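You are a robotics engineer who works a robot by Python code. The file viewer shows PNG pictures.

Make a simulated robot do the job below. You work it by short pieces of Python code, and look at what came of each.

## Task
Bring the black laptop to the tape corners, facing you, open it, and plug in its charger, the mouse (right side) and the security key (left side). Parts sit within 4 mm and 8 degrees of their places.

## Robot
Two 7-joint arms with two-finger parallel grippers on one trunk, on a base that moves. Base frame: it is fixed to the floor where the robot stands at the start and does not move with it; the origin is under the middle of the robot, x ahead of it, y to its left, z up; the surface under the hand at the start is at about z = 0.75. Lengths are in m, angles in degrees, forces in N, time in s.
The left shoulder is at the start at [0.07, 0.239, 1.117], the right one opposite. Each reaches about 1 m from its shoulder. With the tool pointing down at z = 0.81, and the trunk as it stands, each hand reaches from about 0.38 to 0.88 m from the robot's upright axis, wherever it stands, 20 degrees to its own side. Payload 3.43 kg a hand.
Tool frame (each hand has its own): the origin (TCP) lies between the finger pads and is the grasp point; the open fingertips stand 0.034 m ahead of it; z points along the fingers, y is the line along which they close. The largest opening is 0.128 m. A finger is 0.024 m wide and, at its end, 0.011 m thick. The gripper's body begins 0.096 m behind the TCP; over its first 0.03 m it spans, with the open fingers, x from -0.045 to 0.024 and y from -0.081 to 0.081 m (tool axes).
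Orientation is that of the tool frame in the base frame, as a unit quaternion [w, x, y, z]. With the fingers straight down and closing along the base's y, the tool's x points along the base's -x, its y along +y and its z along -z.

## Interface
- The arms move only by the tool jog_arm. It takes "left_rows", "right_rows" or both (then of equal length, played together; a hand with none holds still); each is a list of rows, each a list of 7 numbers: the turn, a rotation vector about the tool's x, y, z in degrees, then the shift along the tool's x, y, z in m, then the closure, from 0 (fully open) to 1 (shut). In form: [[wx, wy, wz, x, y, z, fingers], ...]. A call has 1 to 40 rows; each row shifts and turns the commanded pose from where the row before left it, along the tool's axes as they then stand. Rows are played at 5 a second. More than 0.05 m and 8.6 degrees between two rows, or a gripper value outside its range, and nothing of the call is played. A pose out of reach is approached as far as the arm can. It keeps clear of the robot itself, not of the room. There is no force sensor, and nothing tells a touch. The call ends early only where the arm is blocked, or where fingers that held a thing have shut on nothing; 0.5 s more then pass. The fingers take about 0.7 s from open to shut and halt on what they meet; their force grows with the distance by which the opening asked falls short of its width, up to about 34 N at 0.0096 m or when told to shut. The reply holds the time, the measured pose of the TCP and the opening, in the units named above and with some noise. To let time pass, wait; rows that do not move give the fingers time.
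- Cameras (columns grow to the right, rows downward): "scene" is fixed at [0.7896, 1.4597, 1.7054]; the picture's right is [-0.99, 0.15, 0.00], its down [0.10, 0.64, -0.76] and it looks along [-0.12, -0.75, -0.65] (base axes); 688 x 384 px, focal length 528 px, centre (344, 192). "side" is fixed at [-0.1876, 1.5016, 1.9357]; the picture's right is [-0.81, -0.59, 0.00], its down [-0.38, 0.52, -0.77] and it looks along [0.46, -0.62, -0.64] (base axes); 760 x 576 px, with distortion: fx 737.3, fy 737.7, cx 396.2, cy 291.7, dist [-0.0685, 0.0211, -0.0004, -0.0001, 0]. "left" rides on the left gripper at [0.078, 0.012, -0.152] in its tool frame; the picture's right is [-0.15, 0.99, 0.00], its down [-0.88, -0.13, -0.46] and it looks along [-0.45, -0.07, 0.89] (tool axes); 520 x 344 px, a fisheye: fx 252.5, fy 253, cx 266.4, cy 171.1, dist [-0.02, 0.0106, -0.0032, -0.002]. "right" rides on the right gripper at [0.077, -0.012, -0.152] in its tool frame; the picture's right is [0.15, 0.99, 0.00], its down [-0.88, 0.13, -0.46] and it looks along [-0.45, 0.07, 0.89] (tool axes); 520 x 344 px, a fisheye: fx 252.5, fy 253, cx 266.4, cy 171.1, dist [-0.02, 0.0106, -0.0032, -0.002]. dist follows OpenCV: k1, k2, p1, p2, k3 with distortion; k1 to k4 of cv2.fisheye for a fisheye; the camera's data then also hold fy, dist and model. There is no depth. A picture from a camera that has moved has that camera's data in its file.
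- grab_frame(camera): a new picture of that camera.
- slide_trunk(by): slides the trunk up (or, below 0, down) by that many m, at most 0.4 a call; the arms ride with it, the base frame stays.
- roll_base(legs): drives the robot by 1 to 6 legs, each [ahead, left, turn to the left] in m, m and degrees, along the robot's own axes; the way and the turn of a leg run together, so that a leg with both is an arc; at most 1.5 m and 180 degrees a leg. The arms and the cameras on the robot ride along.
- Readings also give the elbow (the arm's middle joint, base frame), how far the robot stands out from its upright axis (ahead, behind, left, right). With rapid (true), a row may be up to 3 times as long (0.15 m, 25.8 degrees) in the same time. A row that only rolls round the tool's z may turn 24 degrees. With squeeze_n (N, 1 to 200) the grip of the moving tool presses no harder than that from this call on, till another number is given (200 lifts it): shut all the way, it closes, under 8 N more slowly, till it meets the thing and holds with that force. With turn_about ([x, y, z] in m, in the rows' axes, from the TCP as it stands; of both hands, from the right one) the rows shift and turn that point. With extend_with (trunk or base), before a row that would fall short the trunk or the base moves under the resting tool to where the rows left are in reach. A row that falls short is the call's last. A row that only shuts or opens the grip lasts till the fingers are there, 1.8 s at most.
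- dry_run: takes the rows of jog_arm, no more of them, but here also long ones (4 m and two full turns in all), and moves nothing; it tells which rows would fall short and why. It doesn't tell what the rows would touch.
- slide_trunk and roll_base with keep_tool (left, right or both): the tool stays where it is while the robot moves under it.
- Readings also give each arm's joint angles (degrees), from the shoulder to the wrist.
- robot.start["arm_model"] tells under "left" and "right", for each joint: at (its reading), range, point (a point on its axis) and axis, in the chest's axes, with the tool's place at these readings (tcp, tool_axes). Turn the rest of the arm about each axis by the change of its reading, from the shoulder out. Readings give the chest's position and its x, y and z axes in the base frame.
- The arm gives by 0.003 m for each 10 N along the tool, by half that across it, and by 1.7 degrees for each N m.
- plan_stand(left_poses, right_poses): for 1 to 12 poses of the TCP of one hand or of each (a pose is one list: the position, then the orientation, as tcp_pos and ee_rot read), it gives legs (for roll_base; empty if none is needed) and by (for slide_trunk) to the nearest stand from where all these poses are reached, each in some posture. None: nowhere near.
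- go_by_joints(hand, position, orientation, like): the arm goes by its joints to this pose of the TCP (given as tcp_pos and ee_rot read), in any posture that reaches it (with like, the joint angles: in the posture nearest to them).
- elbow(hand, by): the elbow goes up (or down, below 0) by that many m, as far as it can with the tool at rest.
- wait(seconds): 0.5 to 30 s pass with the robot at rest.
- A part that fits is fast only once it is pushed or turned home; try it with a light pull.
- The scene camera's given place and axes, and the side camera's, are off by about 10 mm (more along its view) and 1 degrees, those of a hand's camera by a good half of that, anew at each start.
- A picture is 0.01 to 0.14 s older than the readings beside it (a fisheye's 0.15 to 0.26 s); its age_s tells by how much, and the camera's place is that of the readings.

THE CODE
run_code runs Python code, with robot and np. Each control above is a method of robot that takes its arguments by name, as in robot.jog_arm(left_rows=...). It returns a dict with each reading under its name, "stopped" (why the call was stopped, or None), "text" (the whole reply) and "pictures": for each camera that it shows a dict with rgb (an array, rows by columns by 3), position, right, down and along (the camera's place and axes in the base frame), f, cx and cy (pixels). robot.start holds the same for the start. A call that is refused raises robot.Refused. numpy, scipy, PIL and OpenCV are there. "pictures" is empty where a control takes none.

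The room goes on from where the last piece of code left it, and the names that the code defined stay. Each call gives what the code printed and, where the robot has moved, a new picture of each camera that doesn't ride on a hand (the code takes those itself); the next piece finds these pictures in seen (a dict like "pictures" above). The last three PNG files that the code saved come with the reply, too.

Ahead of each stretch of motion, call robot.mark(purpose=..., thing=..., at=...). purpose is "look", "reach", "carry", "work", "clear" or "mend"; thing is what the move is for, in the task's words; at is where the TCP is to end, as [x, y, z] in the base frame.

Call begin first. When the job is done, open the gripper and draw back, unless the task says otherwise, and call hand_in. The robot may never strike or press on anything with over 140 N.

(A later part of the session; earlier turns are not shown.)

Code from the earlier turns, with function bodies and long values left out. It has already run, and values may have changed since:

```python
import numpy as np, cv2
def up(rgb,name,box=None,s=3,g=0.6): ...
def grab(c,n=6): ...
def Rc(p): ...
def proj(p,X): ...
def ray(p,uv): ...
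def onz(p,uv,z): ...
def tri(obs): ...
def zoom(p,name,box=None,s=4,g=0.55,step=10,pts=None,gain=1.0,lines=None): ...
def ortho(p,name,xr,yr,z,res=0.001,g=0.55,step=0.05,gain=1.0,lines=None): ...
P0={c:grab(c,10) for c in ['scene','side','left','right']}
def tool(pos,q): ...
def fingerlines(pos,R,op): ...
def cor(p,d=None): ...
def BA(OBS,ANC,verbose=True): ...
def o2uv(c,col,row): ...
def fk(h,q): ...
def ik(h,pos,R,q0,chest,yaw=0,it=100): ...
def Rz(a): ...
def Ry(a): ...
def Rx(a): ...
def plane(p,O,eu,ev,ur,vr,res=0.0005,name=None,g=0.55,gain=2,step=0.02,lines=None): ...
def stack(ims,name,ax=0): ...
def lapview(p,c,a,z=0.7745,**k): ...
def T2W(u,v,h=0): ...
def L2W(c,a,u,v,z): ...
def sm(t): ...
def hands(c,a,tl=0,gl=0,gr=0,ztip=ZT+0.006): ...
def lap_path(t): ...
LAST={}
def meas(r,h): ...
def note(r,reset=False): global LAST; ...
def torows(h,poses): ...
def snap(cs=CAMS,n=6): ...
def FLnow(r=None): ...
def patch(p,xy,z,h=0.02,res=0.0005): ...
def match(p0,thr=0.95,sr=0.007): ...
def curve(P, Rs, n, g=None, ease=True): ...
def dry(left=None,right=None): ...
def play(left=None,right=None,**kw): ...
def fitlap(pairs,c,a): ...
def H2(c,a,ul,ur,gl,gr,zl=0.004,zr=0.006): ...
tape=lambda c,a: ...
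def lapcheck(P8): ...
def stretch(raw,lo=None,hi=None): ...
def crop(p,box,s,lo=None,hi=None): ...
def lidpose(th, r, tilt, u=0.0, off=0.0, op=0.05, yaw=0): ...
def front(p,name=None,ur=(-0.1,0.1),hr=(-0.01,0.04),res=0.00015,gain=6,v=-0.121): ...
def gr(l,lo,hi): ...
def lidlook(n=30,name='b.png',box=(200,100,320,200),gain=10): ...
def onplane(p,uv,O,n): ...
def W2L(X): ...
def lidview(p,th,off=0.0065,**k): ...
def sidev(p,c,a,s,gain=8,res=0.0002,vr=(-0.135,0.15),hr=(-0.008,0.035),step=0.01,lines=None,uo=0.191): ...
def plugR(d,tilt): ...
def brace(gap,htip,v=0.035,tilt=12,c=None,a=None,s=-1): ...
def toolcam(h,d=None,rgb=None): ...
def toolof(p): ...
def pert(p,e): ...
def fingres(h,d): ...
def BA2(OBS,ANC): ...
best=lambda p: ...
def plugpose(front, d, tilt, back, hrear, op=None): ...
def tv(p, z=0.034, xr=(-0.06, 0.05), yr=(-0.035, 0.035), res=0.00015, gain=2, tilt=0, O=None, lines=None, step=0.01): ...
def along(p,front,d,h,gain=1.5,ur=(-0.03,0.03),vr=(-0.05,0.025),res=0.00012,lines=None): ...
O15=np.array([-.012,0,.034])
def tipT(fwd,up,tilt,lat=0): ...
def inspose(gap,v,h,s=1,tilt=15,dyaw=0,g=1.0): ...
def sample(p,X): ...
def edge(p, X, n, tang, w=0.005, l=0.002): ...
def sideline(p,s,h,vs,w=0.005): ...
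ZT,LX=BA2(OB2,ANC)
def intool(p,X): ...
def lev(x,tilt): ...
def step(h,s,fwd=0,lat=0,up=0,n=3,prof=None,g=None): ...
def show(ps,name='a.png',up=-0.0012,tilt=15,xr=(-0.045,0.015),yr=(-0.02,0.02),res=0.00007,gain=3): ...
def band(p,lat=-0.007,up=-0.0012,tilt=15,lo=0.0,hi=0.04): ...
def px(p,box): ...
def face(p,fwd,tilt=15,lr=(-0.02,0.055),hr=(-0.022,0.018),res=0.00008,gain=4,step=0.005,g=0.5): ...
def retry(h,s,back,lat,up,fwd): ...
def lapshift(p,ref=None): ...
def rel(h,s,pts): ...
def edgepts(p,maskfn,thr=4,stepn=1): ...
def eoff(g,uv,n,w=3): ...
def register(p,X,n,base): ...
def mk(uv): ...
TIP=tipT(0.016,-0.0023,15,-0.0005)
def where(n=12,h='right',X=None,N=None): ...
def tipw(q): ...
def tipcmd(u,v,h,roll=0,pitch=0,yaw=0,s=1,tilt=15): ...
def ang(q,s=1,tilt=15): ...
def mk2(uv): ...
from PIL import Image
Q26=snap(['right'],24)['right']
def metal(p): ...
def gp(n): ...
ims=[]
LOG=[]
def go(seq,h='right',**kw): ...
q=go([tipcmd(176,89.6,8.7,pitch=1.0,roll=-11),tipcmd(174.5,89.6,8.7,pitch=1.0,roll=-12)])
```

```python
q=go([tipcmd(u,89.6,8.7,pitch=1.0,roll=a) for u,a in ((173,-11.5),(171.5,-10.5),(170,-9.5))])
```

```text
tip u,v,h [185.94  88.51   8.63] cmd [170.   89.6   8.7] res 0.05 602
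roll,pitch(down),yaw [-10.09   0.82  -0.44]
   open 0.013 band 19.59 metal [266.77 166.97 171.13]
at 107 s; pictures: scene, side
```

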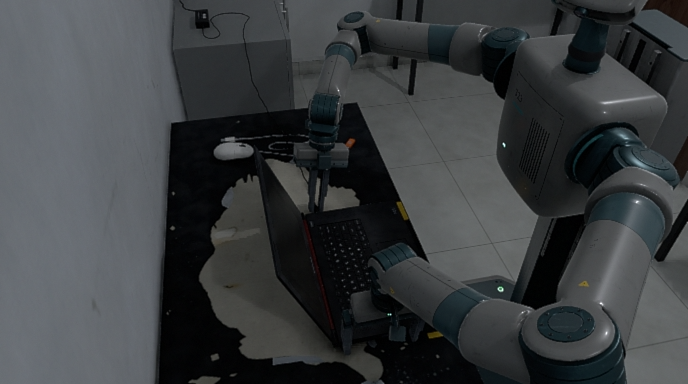

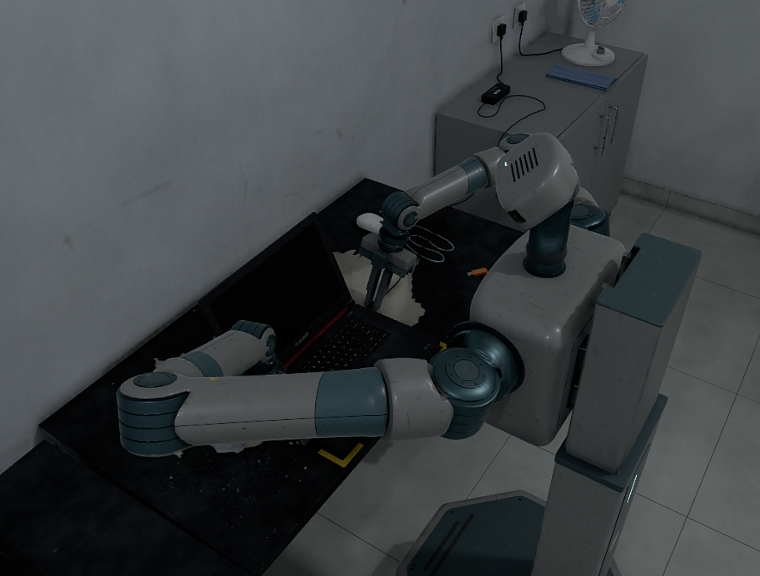

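```python
print(LAST['left_tcp_pos']); lapshift(snap(['scene'],8)['scene'])
q=go([tipcmd(171,89.6,10.2,pitch=1.8,roll=-10.5),tipcmd(171,89.6,11.7,pitch=2.8,roll=-11.5)])
print(LAST['left_tcp_pos'])
```

```text
[0.6043, 0.8626, 0.7913]
cc 0.84 du 0.1 dv 0.2 dyaw 0.07
tip u,v,h [185.21  88.8    8.42] cmd [171.   89.6  11.7] res 0.06 601
roll,pitch(down),yaw [-10.9   -0.13  -0.66]
   open 0.013 band 19.87 metal [266.94 166.7  171.27]
[0.6052, 0.864, 0.7913]
at 108 s; pictures: scene, side
```

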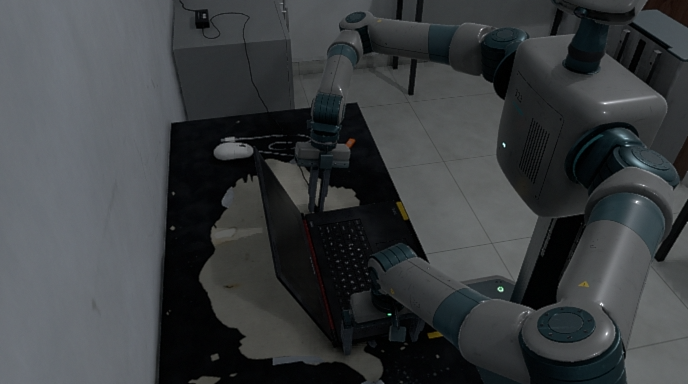

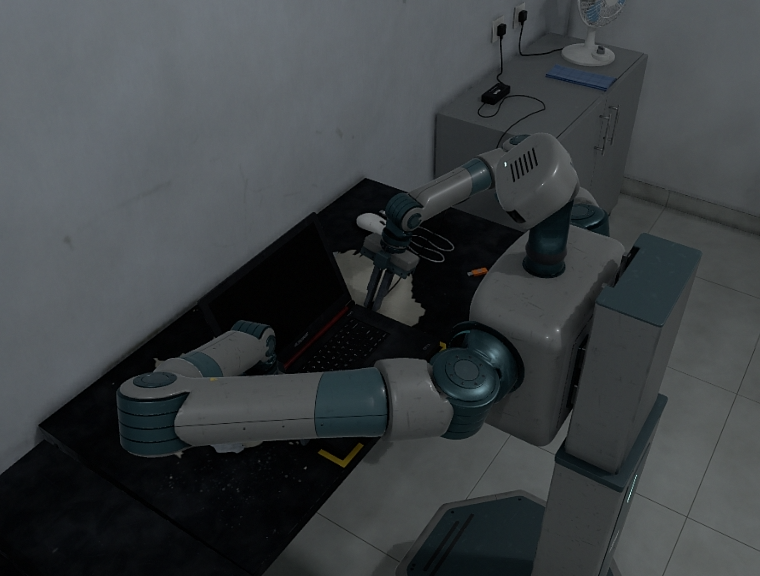

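```python
Q27=snap(['right'],24)['right']; P18=snap(['scene','side','left'],16)
lapshift(P18['scene'])
ims=[]
for p in [Q26,LOG[1],LOG[2],LOG[3],Q27]:
    zoom(p,'t.png',(255,140,290,190),s=10,gain=2.5,g=0.5); ims.append(np.array(Image.open('t.png')))
stack(ims,'a.png',1)
zoom(Q27,'b.png',(180,90,480,270),s=5,gain=3,g=0.5,step=20)
zoom(P18['side'],'c.png',(330,220,430,330),s=9,gain=3,g=0.5,step=20)
```

```text
cc 0.78 du -0.2 dv -0.0 dyaw 0.18
at 108 s; pictures: a.png, b.png, c.png
```

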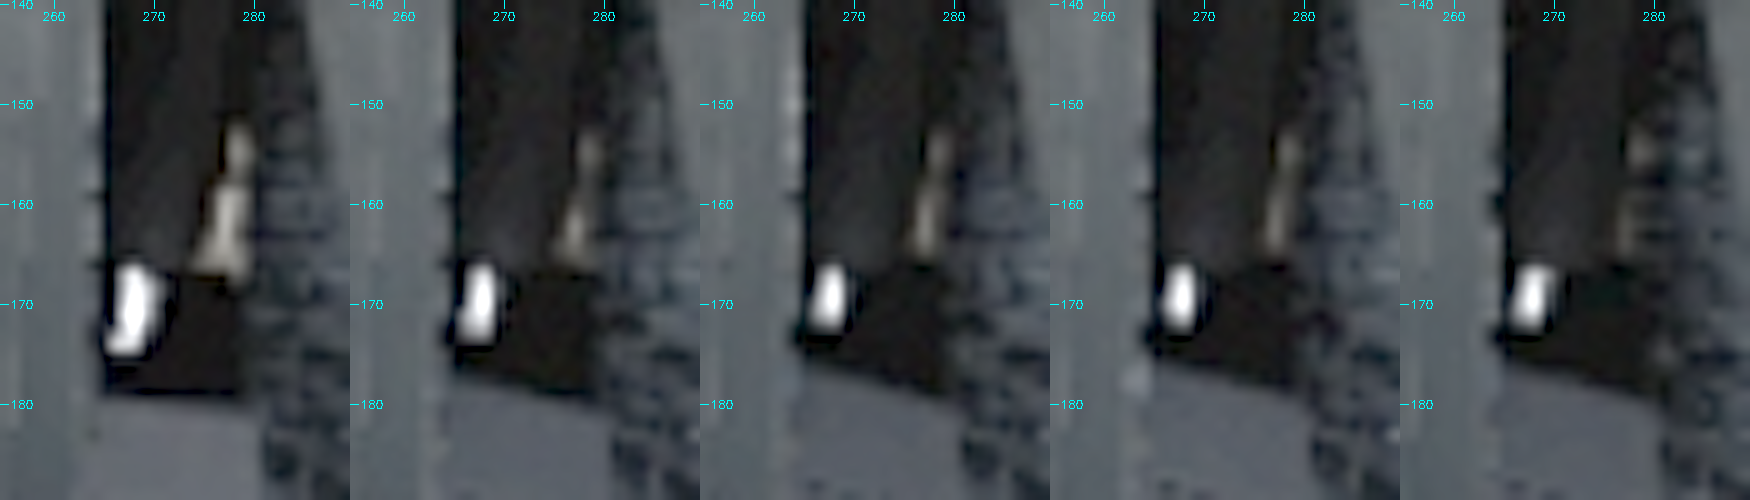

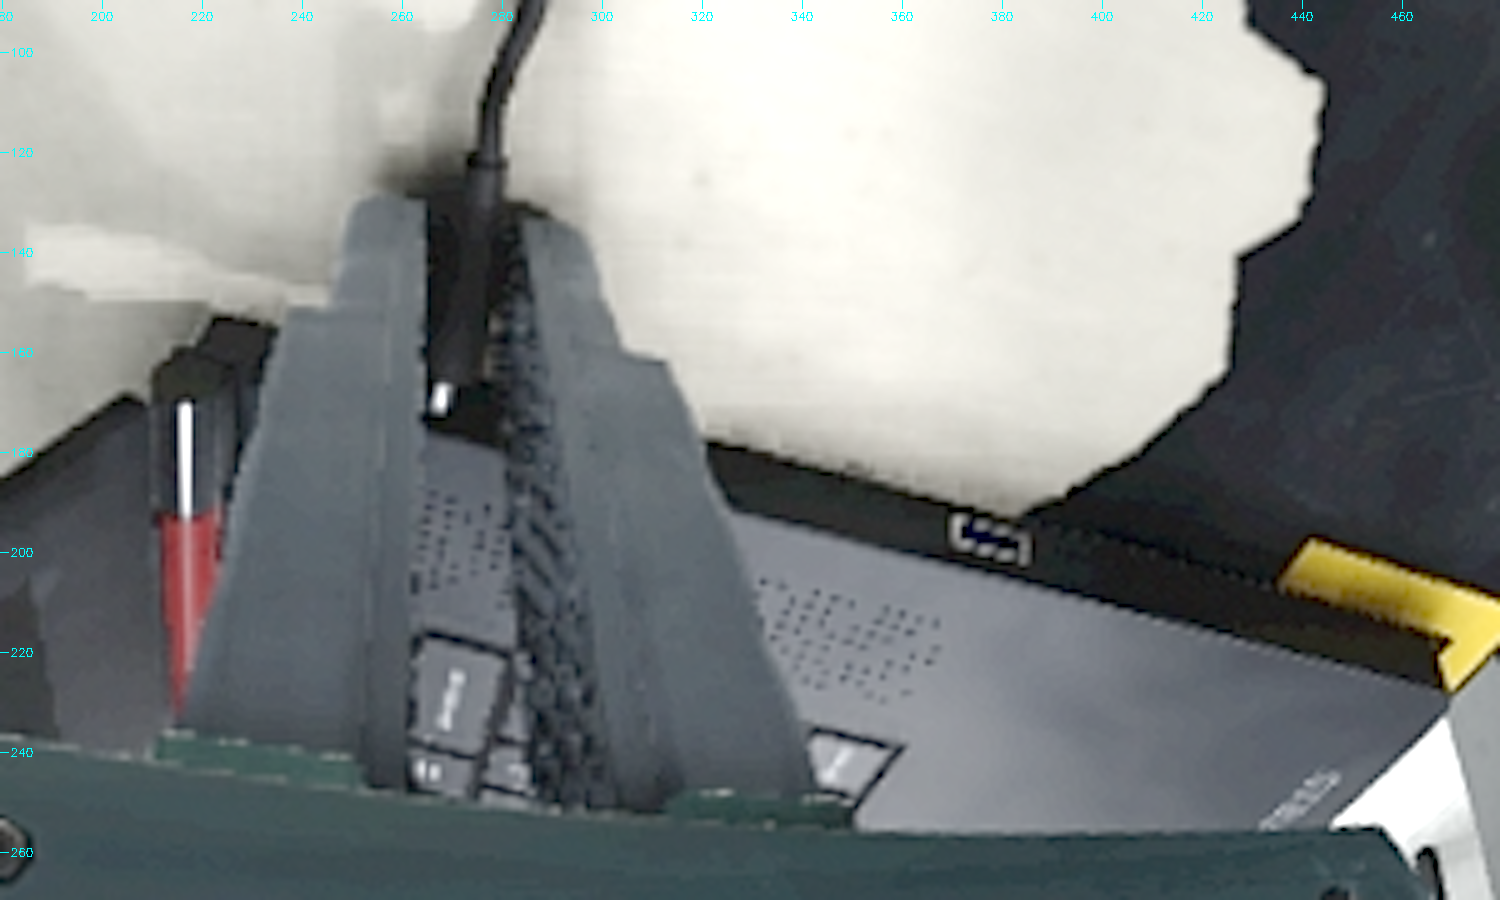

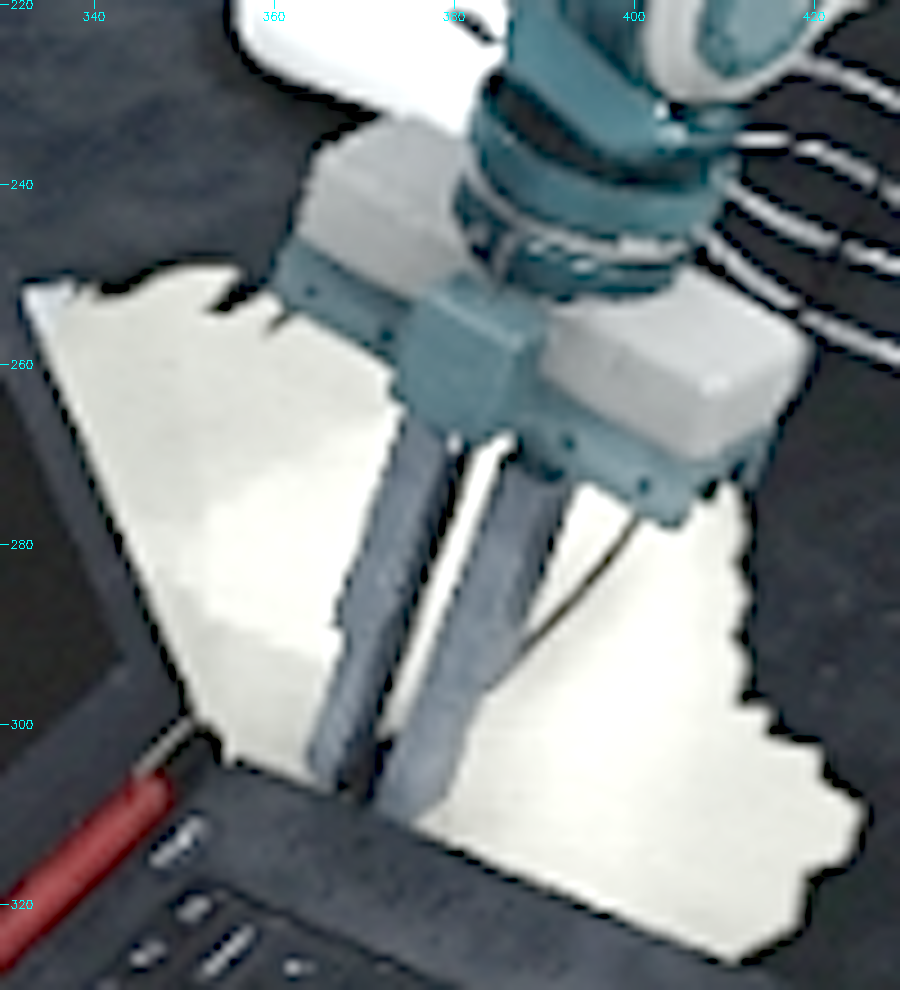

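```python
L=[gp('Q1'),gp('Q2'),gp('Q3'),gp('Q4'),gp('Q7'),gp('Q12'),gp('Q14'),gp('Q23'),Q26,LOG[0],LOG[1],LOG[2],LOG[3],Q27]
ims=[]
for p in L:
    zoom(p,'t.png',(266,108,288,134),s=10,gain=2.5,g=0.5,step=5); ims.append(np.array(Image.open('t.png')))
stack([np.concatenate(ims[:7],1),np.concatenate(ims[7:],1)],'a.png',0)
for p in L:
    g=p['rgb'].mean(2); bg=g[114:128,283:287].mean(1); w=(1-g[114:128,278:283]/bg[:,None]).sum(1); print(np.round(w,1))
```

```text
[3.  2.6 3.  3.2 3.2 3.1 3.1 3.4 3.8 3.8 3.2 3.  3.  2.7]
[2.6 2.4 2.2 2.2 2.2 2.2 2.  2.8 3.2 3.4 3.1 2.8 2.6 2.6]
[3.4 3.1 3.  2.9 2.7 2.5 2.5 2.4 2.8 3.  2.9 2.5 2.4 2.3]
[2.3 2.4 2.3 2.2 2.2 2.1 2.  2.4 2.9 3.1 2.9 2.4 2.3 2.3]
[2.3 2.4 2.4 2.4 2.3 2.1 2.  2.4 2.8 3.1 3.1 2.5 2.4 2.4]
[2.5 2.3 2.5 2.5 2.5 2.4 2.2 2.5 2.9 3.3 3.3 2.9 2.6 2.4]
[2.1 2.4 2.3 2.1 2.  1.9 1.8 2.5 3.  3.3 3.3 2.8 2.6 2.4]
[2.5 2.4 2.4 2.4 2.4 2.3 2.1 2.4 2.9 3.3 3.2 2.9 2.6 2.4]
[2.3 2.4 2.4 2.2 2.2 2.2 2.1 2.8 3.3 3.5 3.3 3.  2.8 2.7]
[2.6 2.7 2.5 2.5 2.5 2.5 2.3 2.7 3.2 3.4 3.1 2.9 2.7 2.5]
[2.4 2.5 2.4 2.3 2.3 2.3 2.1 2.9 3.3 3.4 3.4 3.1 2.9 2.7]
[2.6 2.7 2.6 2.5 2.5 2.4 2.2 2.9 3.3 3.5 3.4 3.3 3.  2.8]
[2.5 2.4 2.3 2.4 2.4 2.1 2.  2.8 3.4 3.5 3.2 3.  2.9 2.7]
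[2.6 2.7 2.6 2.6 2.5 2.4 2.3 2.9 3.4 3.5 3.  2.9 2.9 2.9]
at 108 s; pictures: t.png, a.png
```

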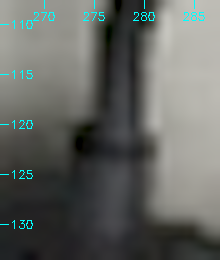

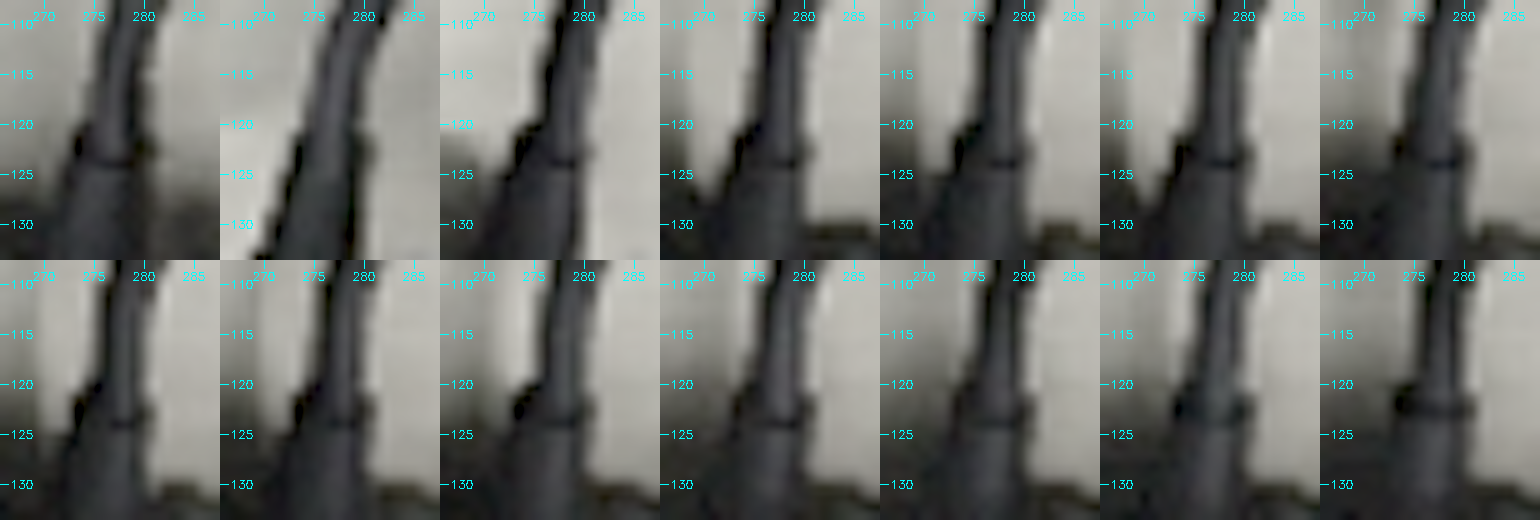

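```python
q=go([tipcmd(174,89.8,10.0,pitch=2.6,roll=-9),tipcmd(175,89.8,9.5,pitch=3.3,roll=-6),tipcmd(174.5,89.8,9.5,pitch=4.0,roll=-3)])
print(LAST['left_tcp_pos'])
```

```text
tip u,v,h [184.88  88.48   8.52] cmd [174.5  89.8   9.5] res 0.07 636
roll,pitch(down),yaw [-3.99 -2.76 -0.28]
   open 0.0126 band 19.76 metal [266.91 166.77 171.65]
[0.6051, 0.8641, 0.7913]
at 109 s; pictures: scene, side
```

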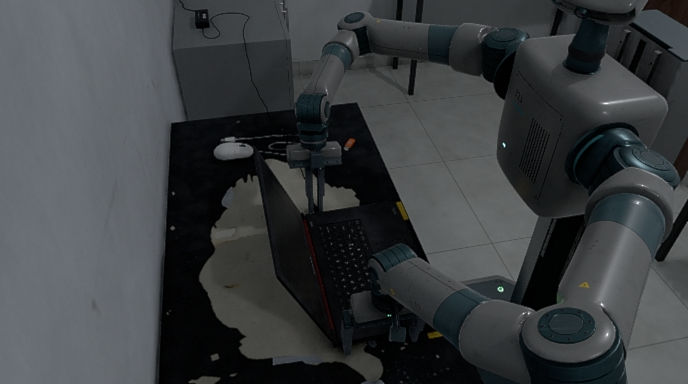

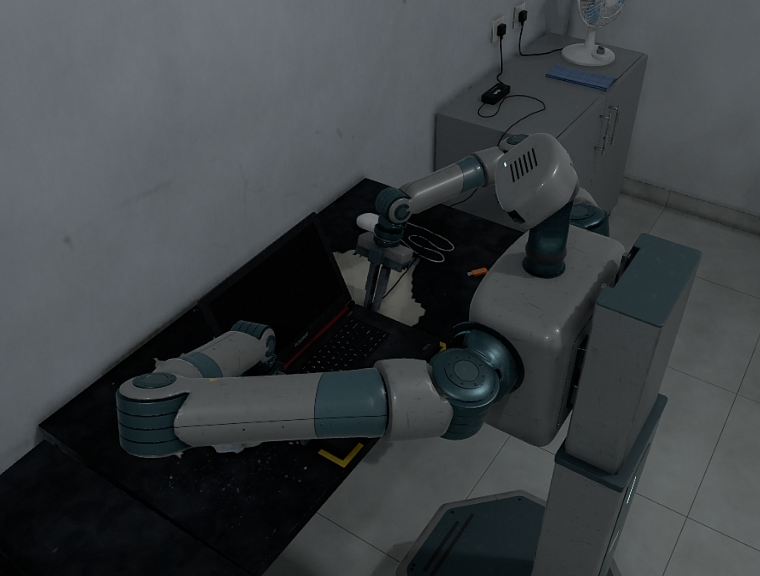

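```python
q=go([tipcmd(176,89.8,9.3,pitch=2.8,roll=-0.5),tipcmd(176.5,89.8,9.2,pitch=1.8,roll=2)])
q=go([tipcmd(176.5,89.8,9.2,pitch=1.2,roll=4),tipcmd(176.5,89.8,9.2,pitch=0.8,roll=6)])
print(LAST['left_tcp_pos'])
```

```text
tip u,v,h [184.69  88.27   8.18] cmd [176.5  89.8   9.2] res 0.07 641
roll,pitch(down),yaw [ 0.5  -1.54  0.08]
   open 0.0093 band 18.75 metal [2.6639e+02 1.6640e+02 1.1556e+10]
tip u,v,h [183.13  88.19   8.02] cmd [176.5  89.8   9.2] res 0.05 634
roll,pitch(down),yaw [ 5.79  0.07 -0.  ]
   open 0.0093 band 16.63 metal [2.6732e+02 1.6505e+02 4.3993e+10]
[0.6051, 0.8641, 0.7912]
at 111 s; pictures: scene, side
```

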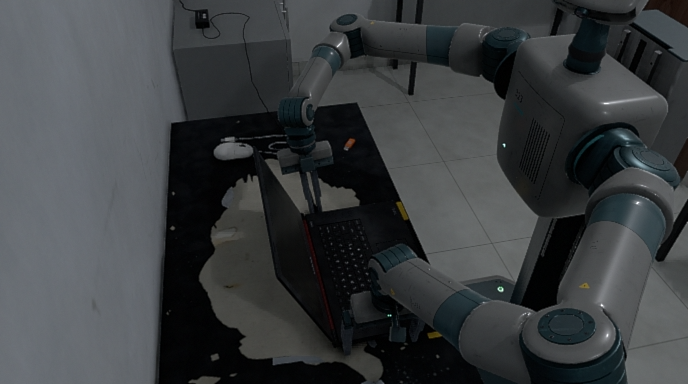

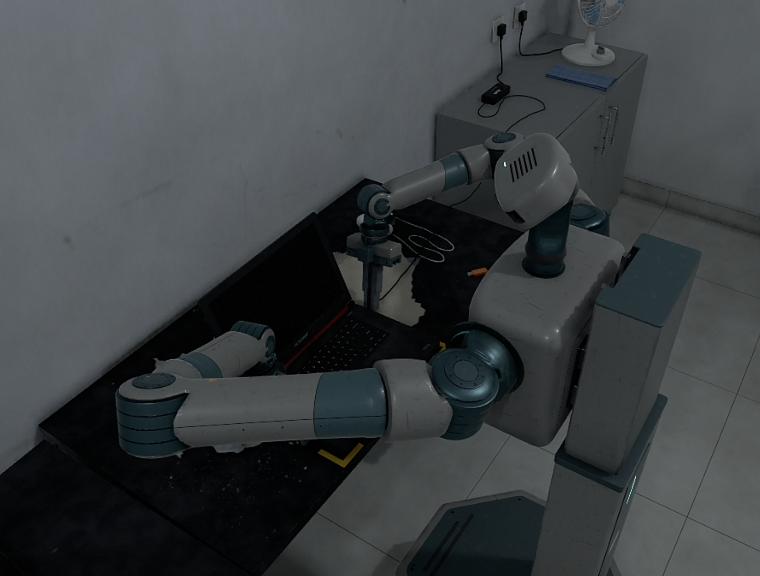

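```python
Q28=snap(['right'],24)['right']
ims=[]
for p in [Q27,LOG[5],LOG[6],Q28]:
    zoom(p,'t.png',(252,112,294,186),s=10,gain=2.5,g=0.5); ims.append(np.array(Image.open('t.png')))
stack(ims,'a.png',1)
```

```text
at 111 s; pictures: t.png, a.png
```

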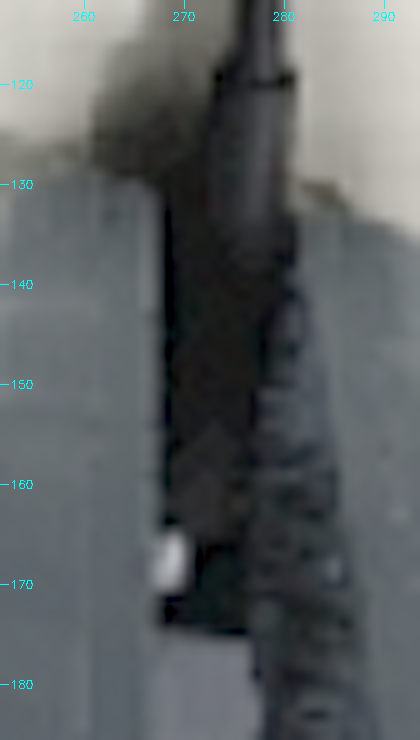

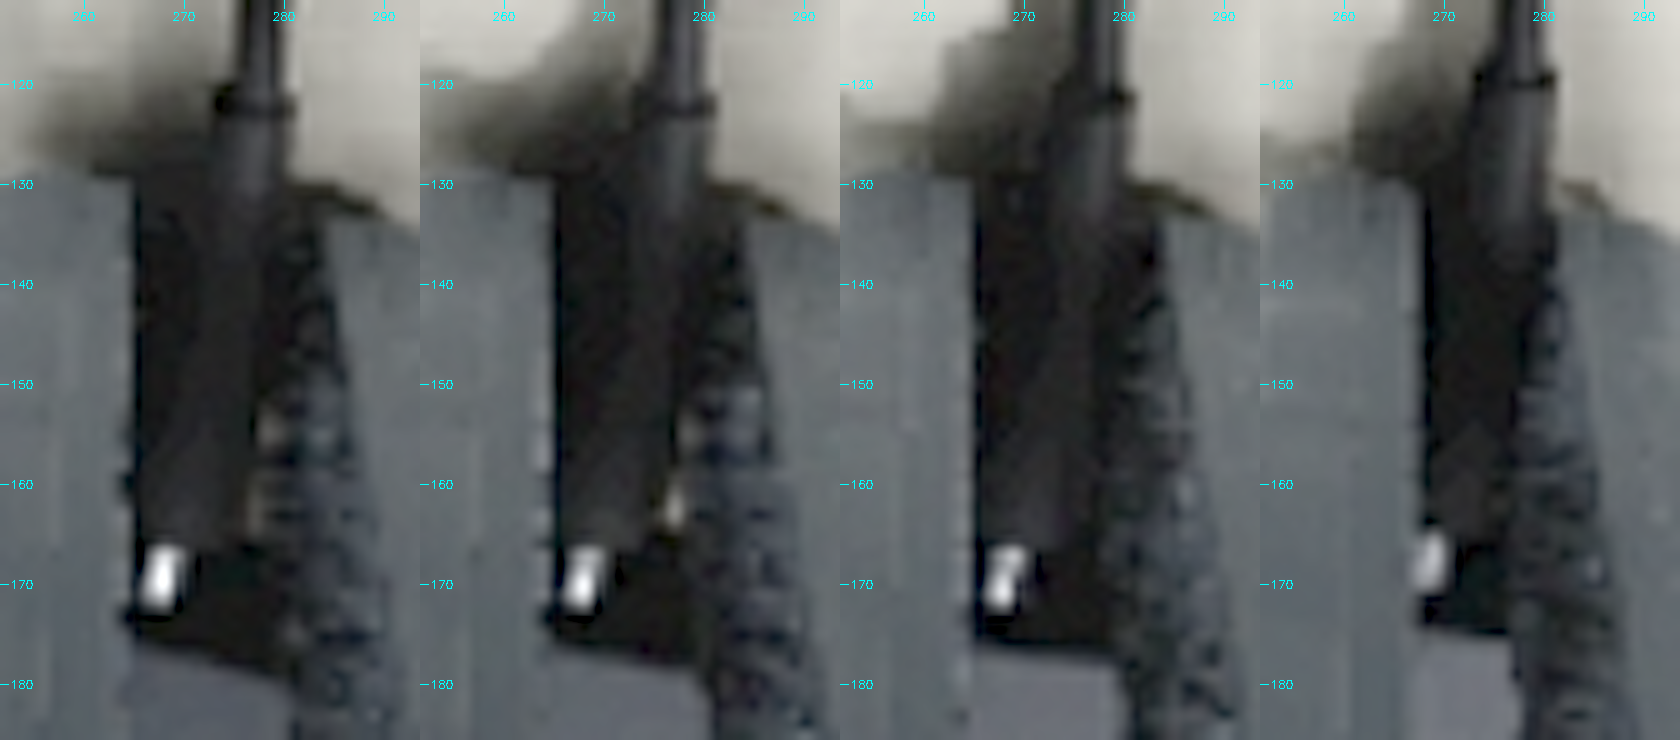

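```python
def metal(p):
    g=p['rgb'].mean(2)[156:175,266:271]; pr=np.clip(g-np.array(12),0,None)[:,2:].sum(1); top=pr.max()
    i=np.where(pr>top/2)[0]; a=i[0]-(pr[i[0]]-top/2)/(pr[i[0]]-pr[i[0]-1]+1e-9); j=min(i[-1]+1,len(pr)-1); b=i[-1]+(pr[i[-1]]-top/2)/(pr[i[-1]]-pr[j]+1e-3)
    return np.round([156+a,156+b,top],2)
print(metal(Q28))
q=go([tipcmd(175.5,89.8,8.8,pitch=0.3,roll=3.5),tipcmd(174,89.7,8.6,pitch=-0.2,roll=1.5),tipcmd(172.5,89.7,8.5,pitch=-0.6,roll=-0.5)])
print(LAST['left_tcp_pos'])
```

```text
[165.63 169.59  75.21]
tip u,v,h [181.79  88.29   7.86] cmd [172.5  89.7   8.5] res 0.07 638
roll,pitch(down),yaw [-0.06  1.37 -0.2 ]
   open 0.0093 band 15.48 metal [165.57 168.62  19.44]
[0.6051, 0.8641, 0.7911]
at 112 s; pictures: scene, side
```

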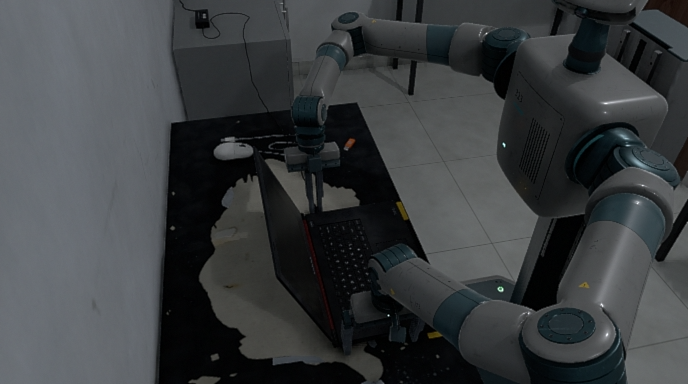

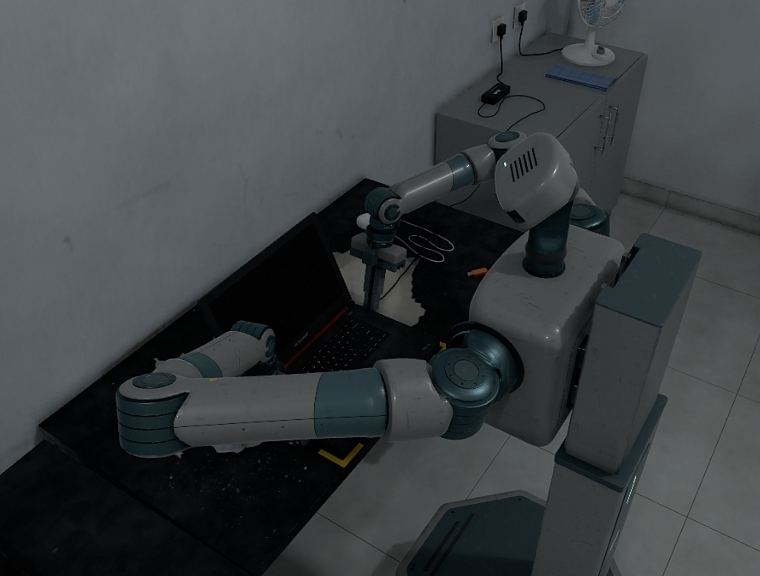

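```python
q=go([tipcmd(171,89.7,8.5,pitch=-0.6,roll=-1),tipcmd(169.5,89.7,8.5,pitch=-0.5,roll=-1.3),tipcmd(168.5,89.7,8.5,pitch=-0.4,roll=-1.5)])
print(LAST['left_tcp_pos'])
ims=[]
for p in [Q28,LOG[-2],LOG[-1]]:
    zoom(p,'a.png',(252,112,294,186),s=10,gain=4,g=0.5); ims.append(np.array(Image.open('a.png')))
stack(ims,'a.png',1)
```

```text
tip u,v,h [177.68  88.45   8.03] cmd [168.5  89.7   8.5] res 0.05 637
roll,pitch(down),yaw [-1.26  1.61 -0.01]
   open 0.0093 band 11.54 metal [ 170.54 4021.22    8.36]
[0.605, 0.8641, 0.7913]
at 113 s; pictures: scene, side, a.png
```

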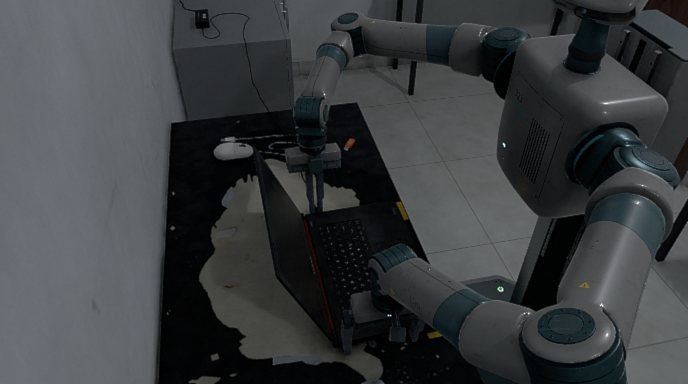

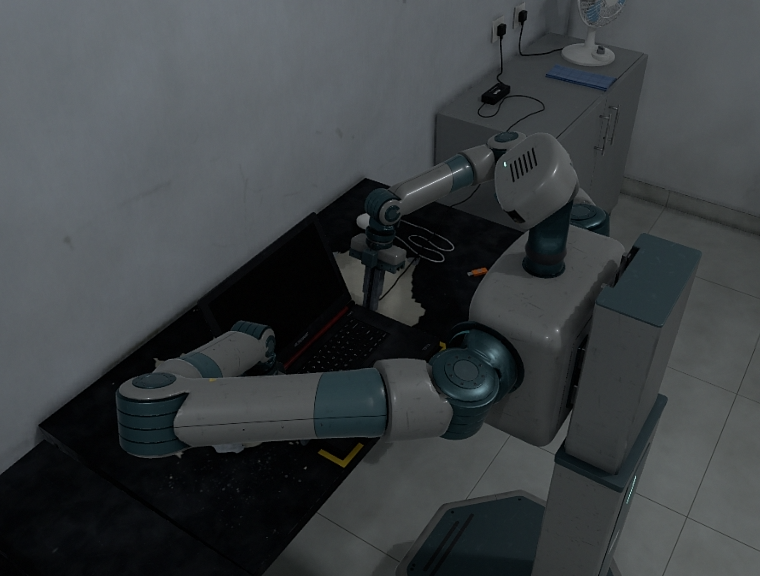

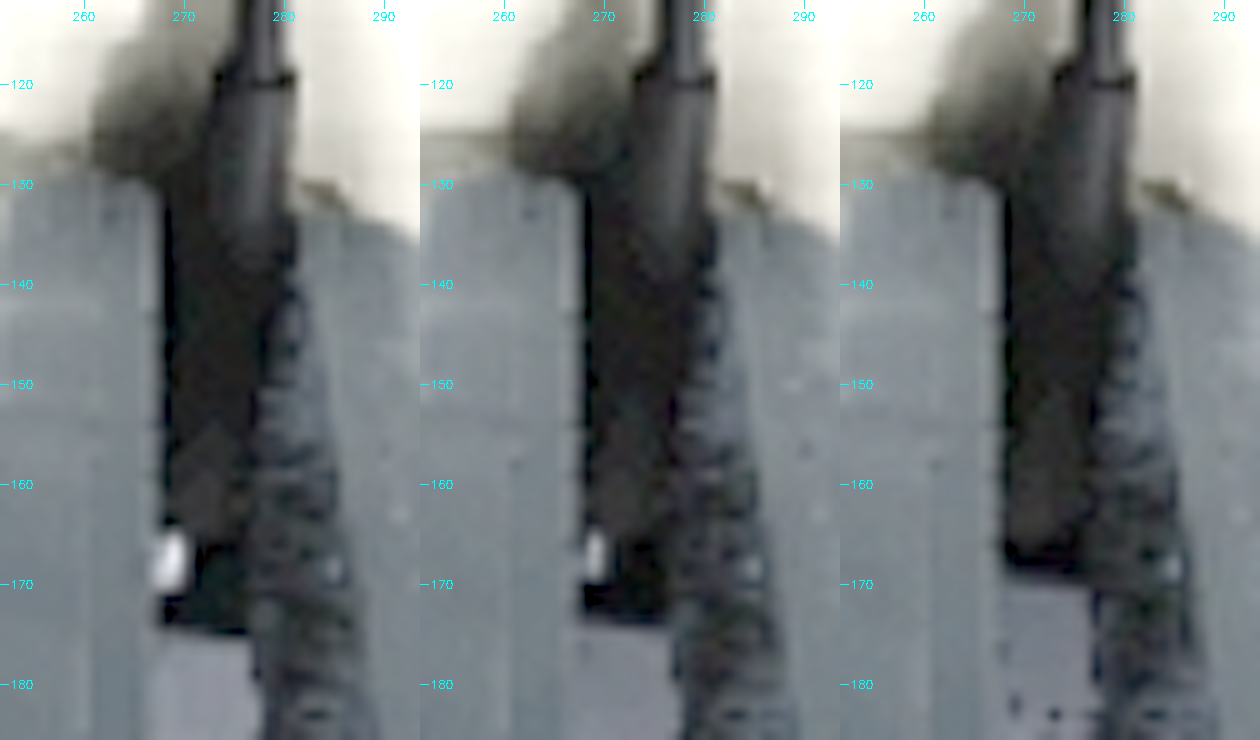

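```python
metal=lambda p:None
q=go([tipcmd(166.5,89.7,8.5,pitch=-0.3,roll=-1.5),tipcmd(165,89.7,8.5,pitch=-0.2,roll=-1.5)])
print(LAST['left_tcp_pos'])
ims=[]
for p in [LOG[-2],LOG[-1]]:
    zoom(p,'a.png',(252,112,294,186),s=10,gain=4,g=0.5); ims.append(np.array(Image.open('a.png')))
stack(ims,'a.png',1)
```

```text
tip u,v,h [177.64  88.52   8.  ] cmd [165.   89.7   8.5] res 0.05 637
roll,pitch(down),yaw [-1.36  1.82 -0.19]
   open 0.0093 band 11.4 metal None
[0.6051, 0.864, 0.7912]
at 113 s; pictures: scene, side, a.png
```

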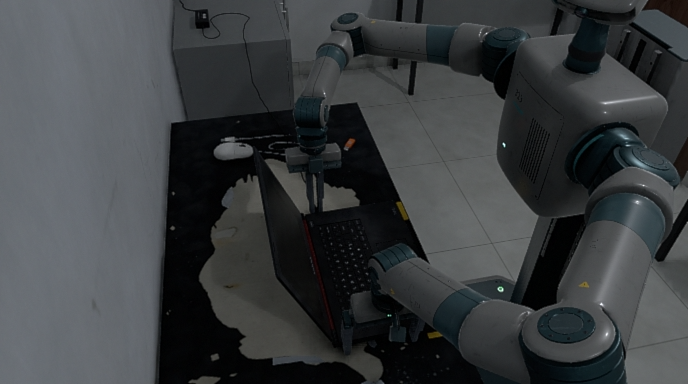

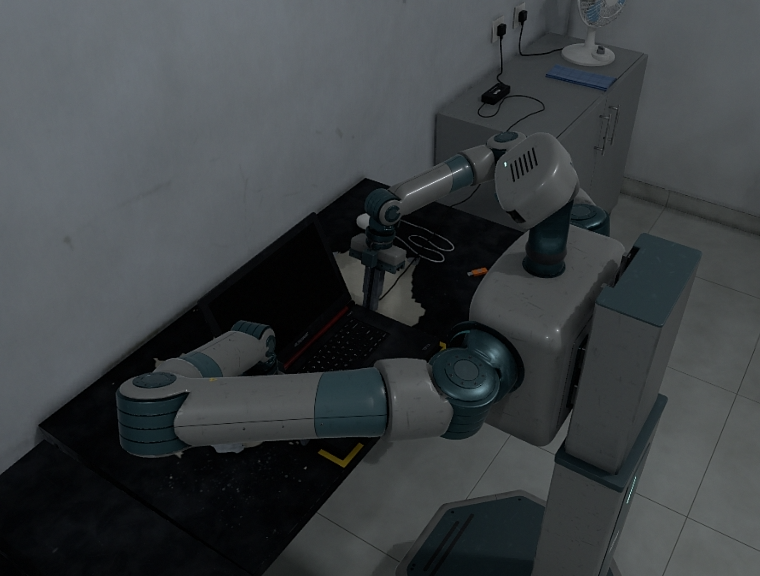

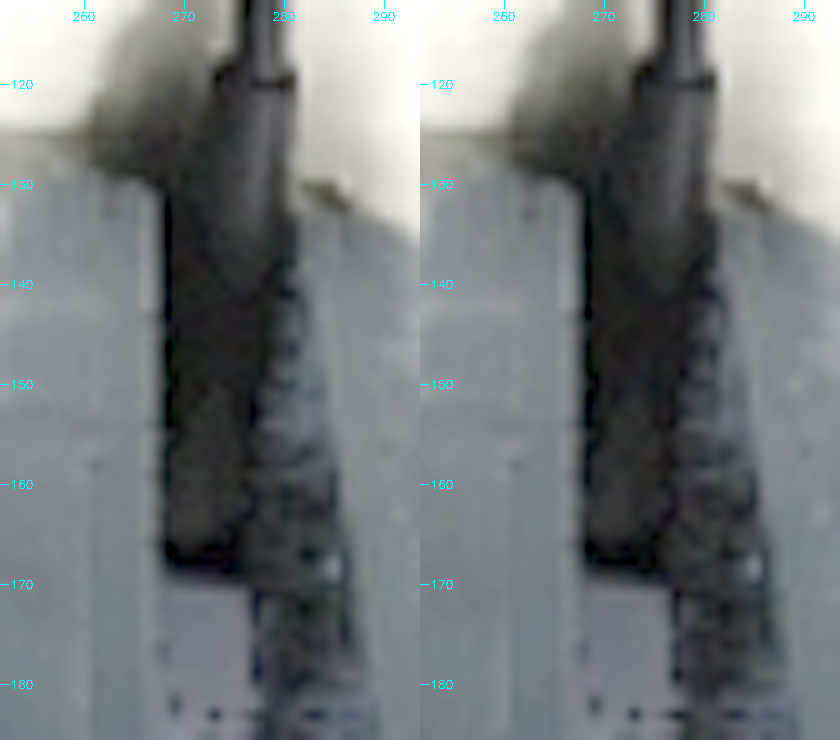

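```python
q=go([tipcmd(171,89.7,8.4,pitch=-0.9,roll=-1.3),tipcmd(176.5,89.7,8.2,pitch=-1.5,roll=-1.2),tipcmd(179.3,89.7,8.2,pitch=-1.7,roll=-1.2)])
print(LAST['left_tcp_pos'])
P19=snap(['scene','side','left','right'],16)
zoom(P19['scene'],'a.png',(200,110,370,190),s=9,gain=2.5,g=0.5,step=20)
zoom(P19['side'],'b.png',(340,190,500,300),s=9,gain=2.5,g=0.5,step=20)
```

```text
tip u,v,h [177.61  88.42   8.01] cmd [179.3  89.7   8.2] res 0.05 637
roll,pitch(down),yaw [-1.44  1.81  0.27]
   open 0.0093 band 11.4 metal None
[0.6052, 0.8634, 0.7907]
at 114 s; pictures: scene, side, a.png, b.png
```

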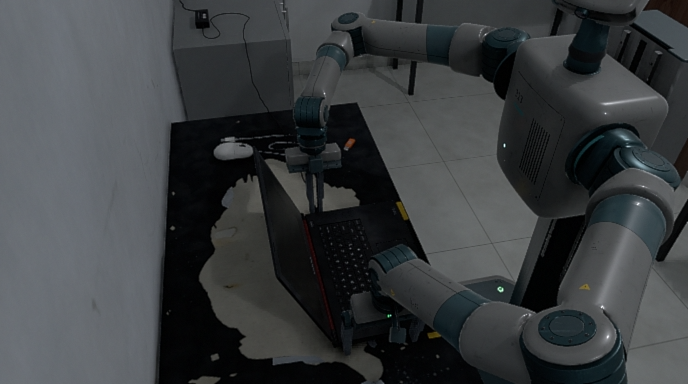

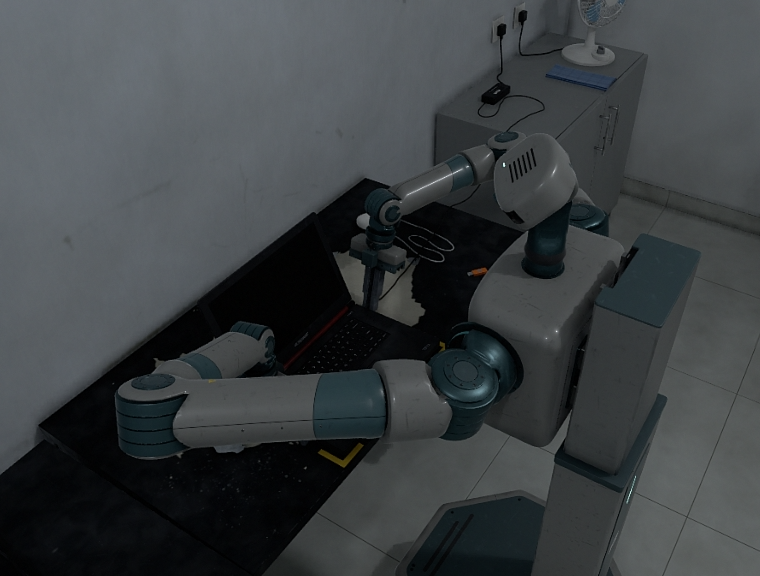

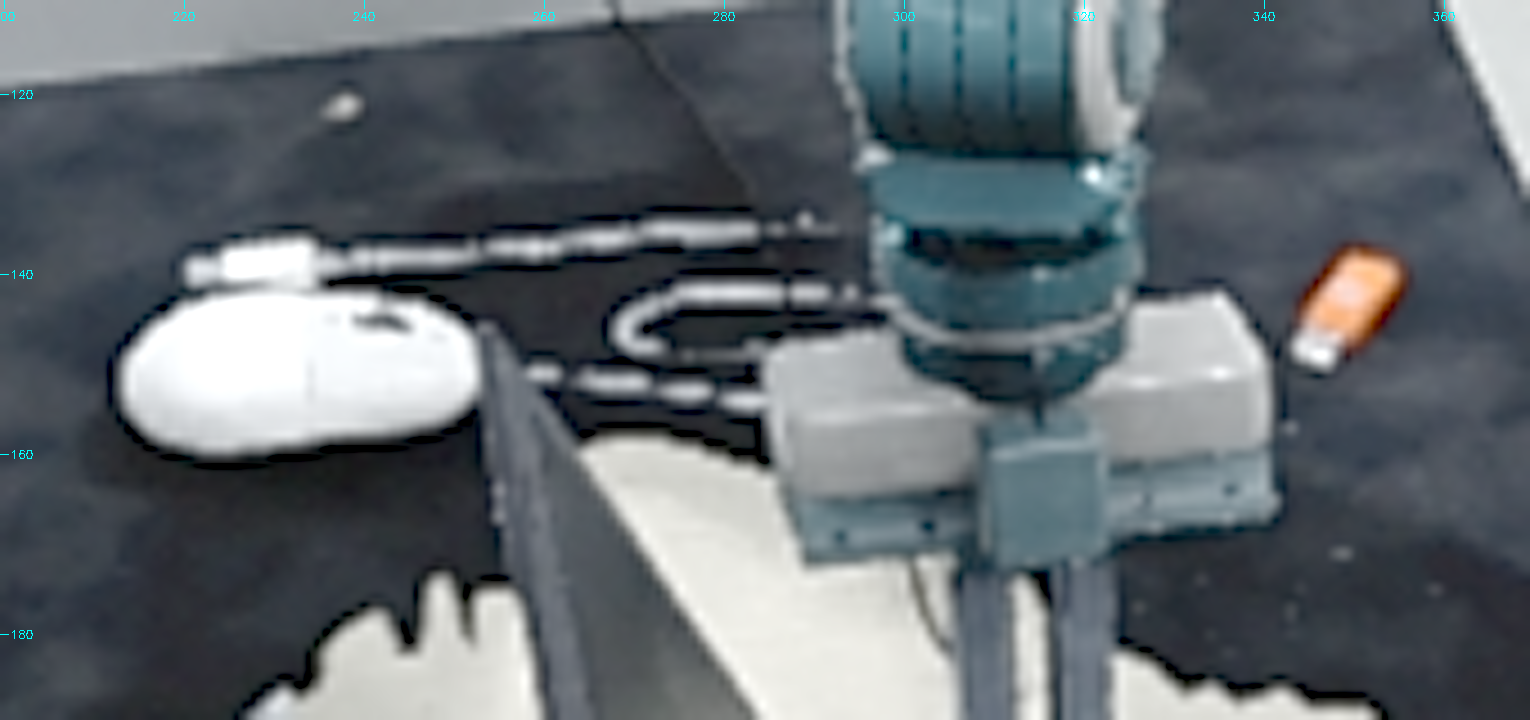

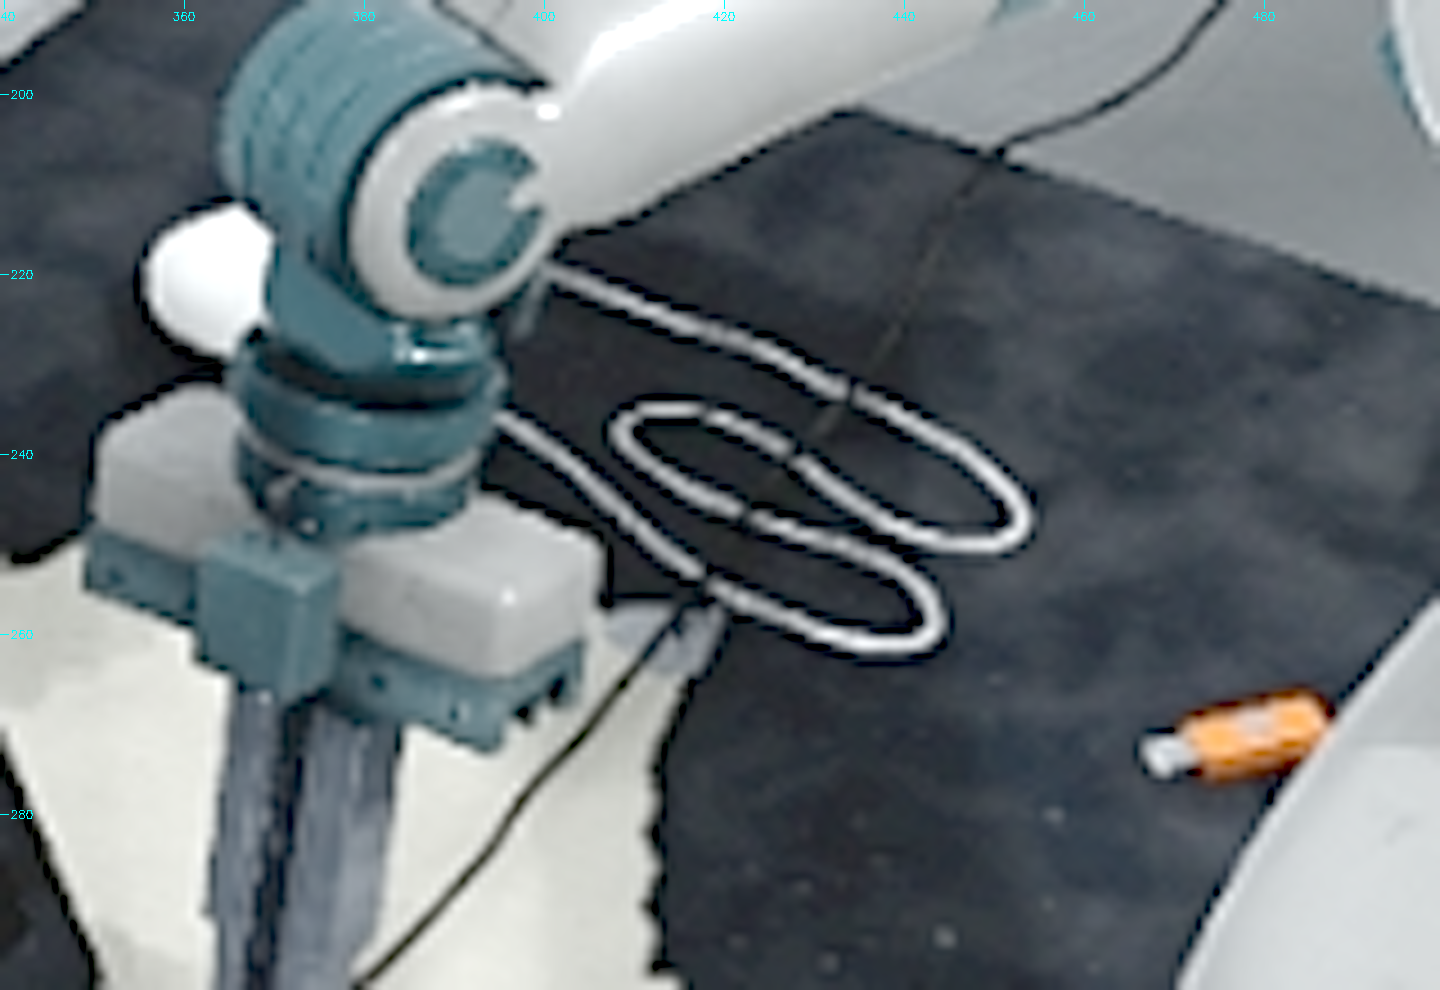

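```python
ims=[]
for p in [P0['scene'],P0['side'],P19['scene']]:
    ortho(cor(p),'t.png',(0.80,1.0),(0.02,0.22),ZT+0.005,res=0.0004,step=0.02,gain=1.5); ims.append(np.array(Image.open('t.png')))
stack(ims,'a.png',1)
# any hand picture that saw the mouse plug or the key?
for n in ['P%d'%i for i in range(20)]+['Q%d'%i for i in range(1,29)]:
    P=globals().get(n)
    if P is None: continue
    for h,p in ([('right',P)] if 'rgb' in P else [(k,P[k]) for k in('left','right') if k in P]):
        o=[]
        for X in ([0.91,0.075,ZT],[0.545,0.17,ZT]):
            d=np.array(X)-p['position']; uv=proj(cor(p),np.array([X]))[0]
            if d@p['along']>0 and 5<uv[0]<515 and 3<uv[1]<240 and np.hypot(uv[0]-266,uv[1]-171)<265: o.append((X[0],uv.round(),round(np.linalg.norm(d),2)))
        if o: print(n,h,o)
ortho(cor(P19['side']),'b.png',(0.45,1.05),(-0.1,0.5),ZT+0.003,res=0.0006,step=0.05,gain=3)
```

```text
P0 left [(0.545, array([142., 198.]), np.float64(0.58))]
P0 right [(0.91, array([243., 223.]), np.float64(0.61)), (0.545, array([319.,  70.]), np.float64(0.48))]
P1 right [(0.91, array([ 26., 128.]), np.float64(0.84))]
P6 left [(0.545, array([  6., 218.]), np.float64(0.5))]
P7 left [(0.545, array([ 12., 234.]), np.float64(0.51))]
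P8 left [(0.545, array([ 13., 234.]), np.float64(0.52))]
P9 left [(0.545, array([ 13., 237.]), np.float64(0.53))]
P13 right [(0.91, array([472., 127.]), np.float64(0.42))]
P14 right [(0.91, array([472., 125.]), np.float64(0.42))]
P15 right [(0.91, array([472., 126.]), np.float64(0.42))]
P16 right [(0.91, array([514., 152.]), np.float64(0.37))]
Q2 right [(0.91, array([511., 151.]), np.float64(0.37))]
at 114 s; pictures: t.png, a.png, b.png
```

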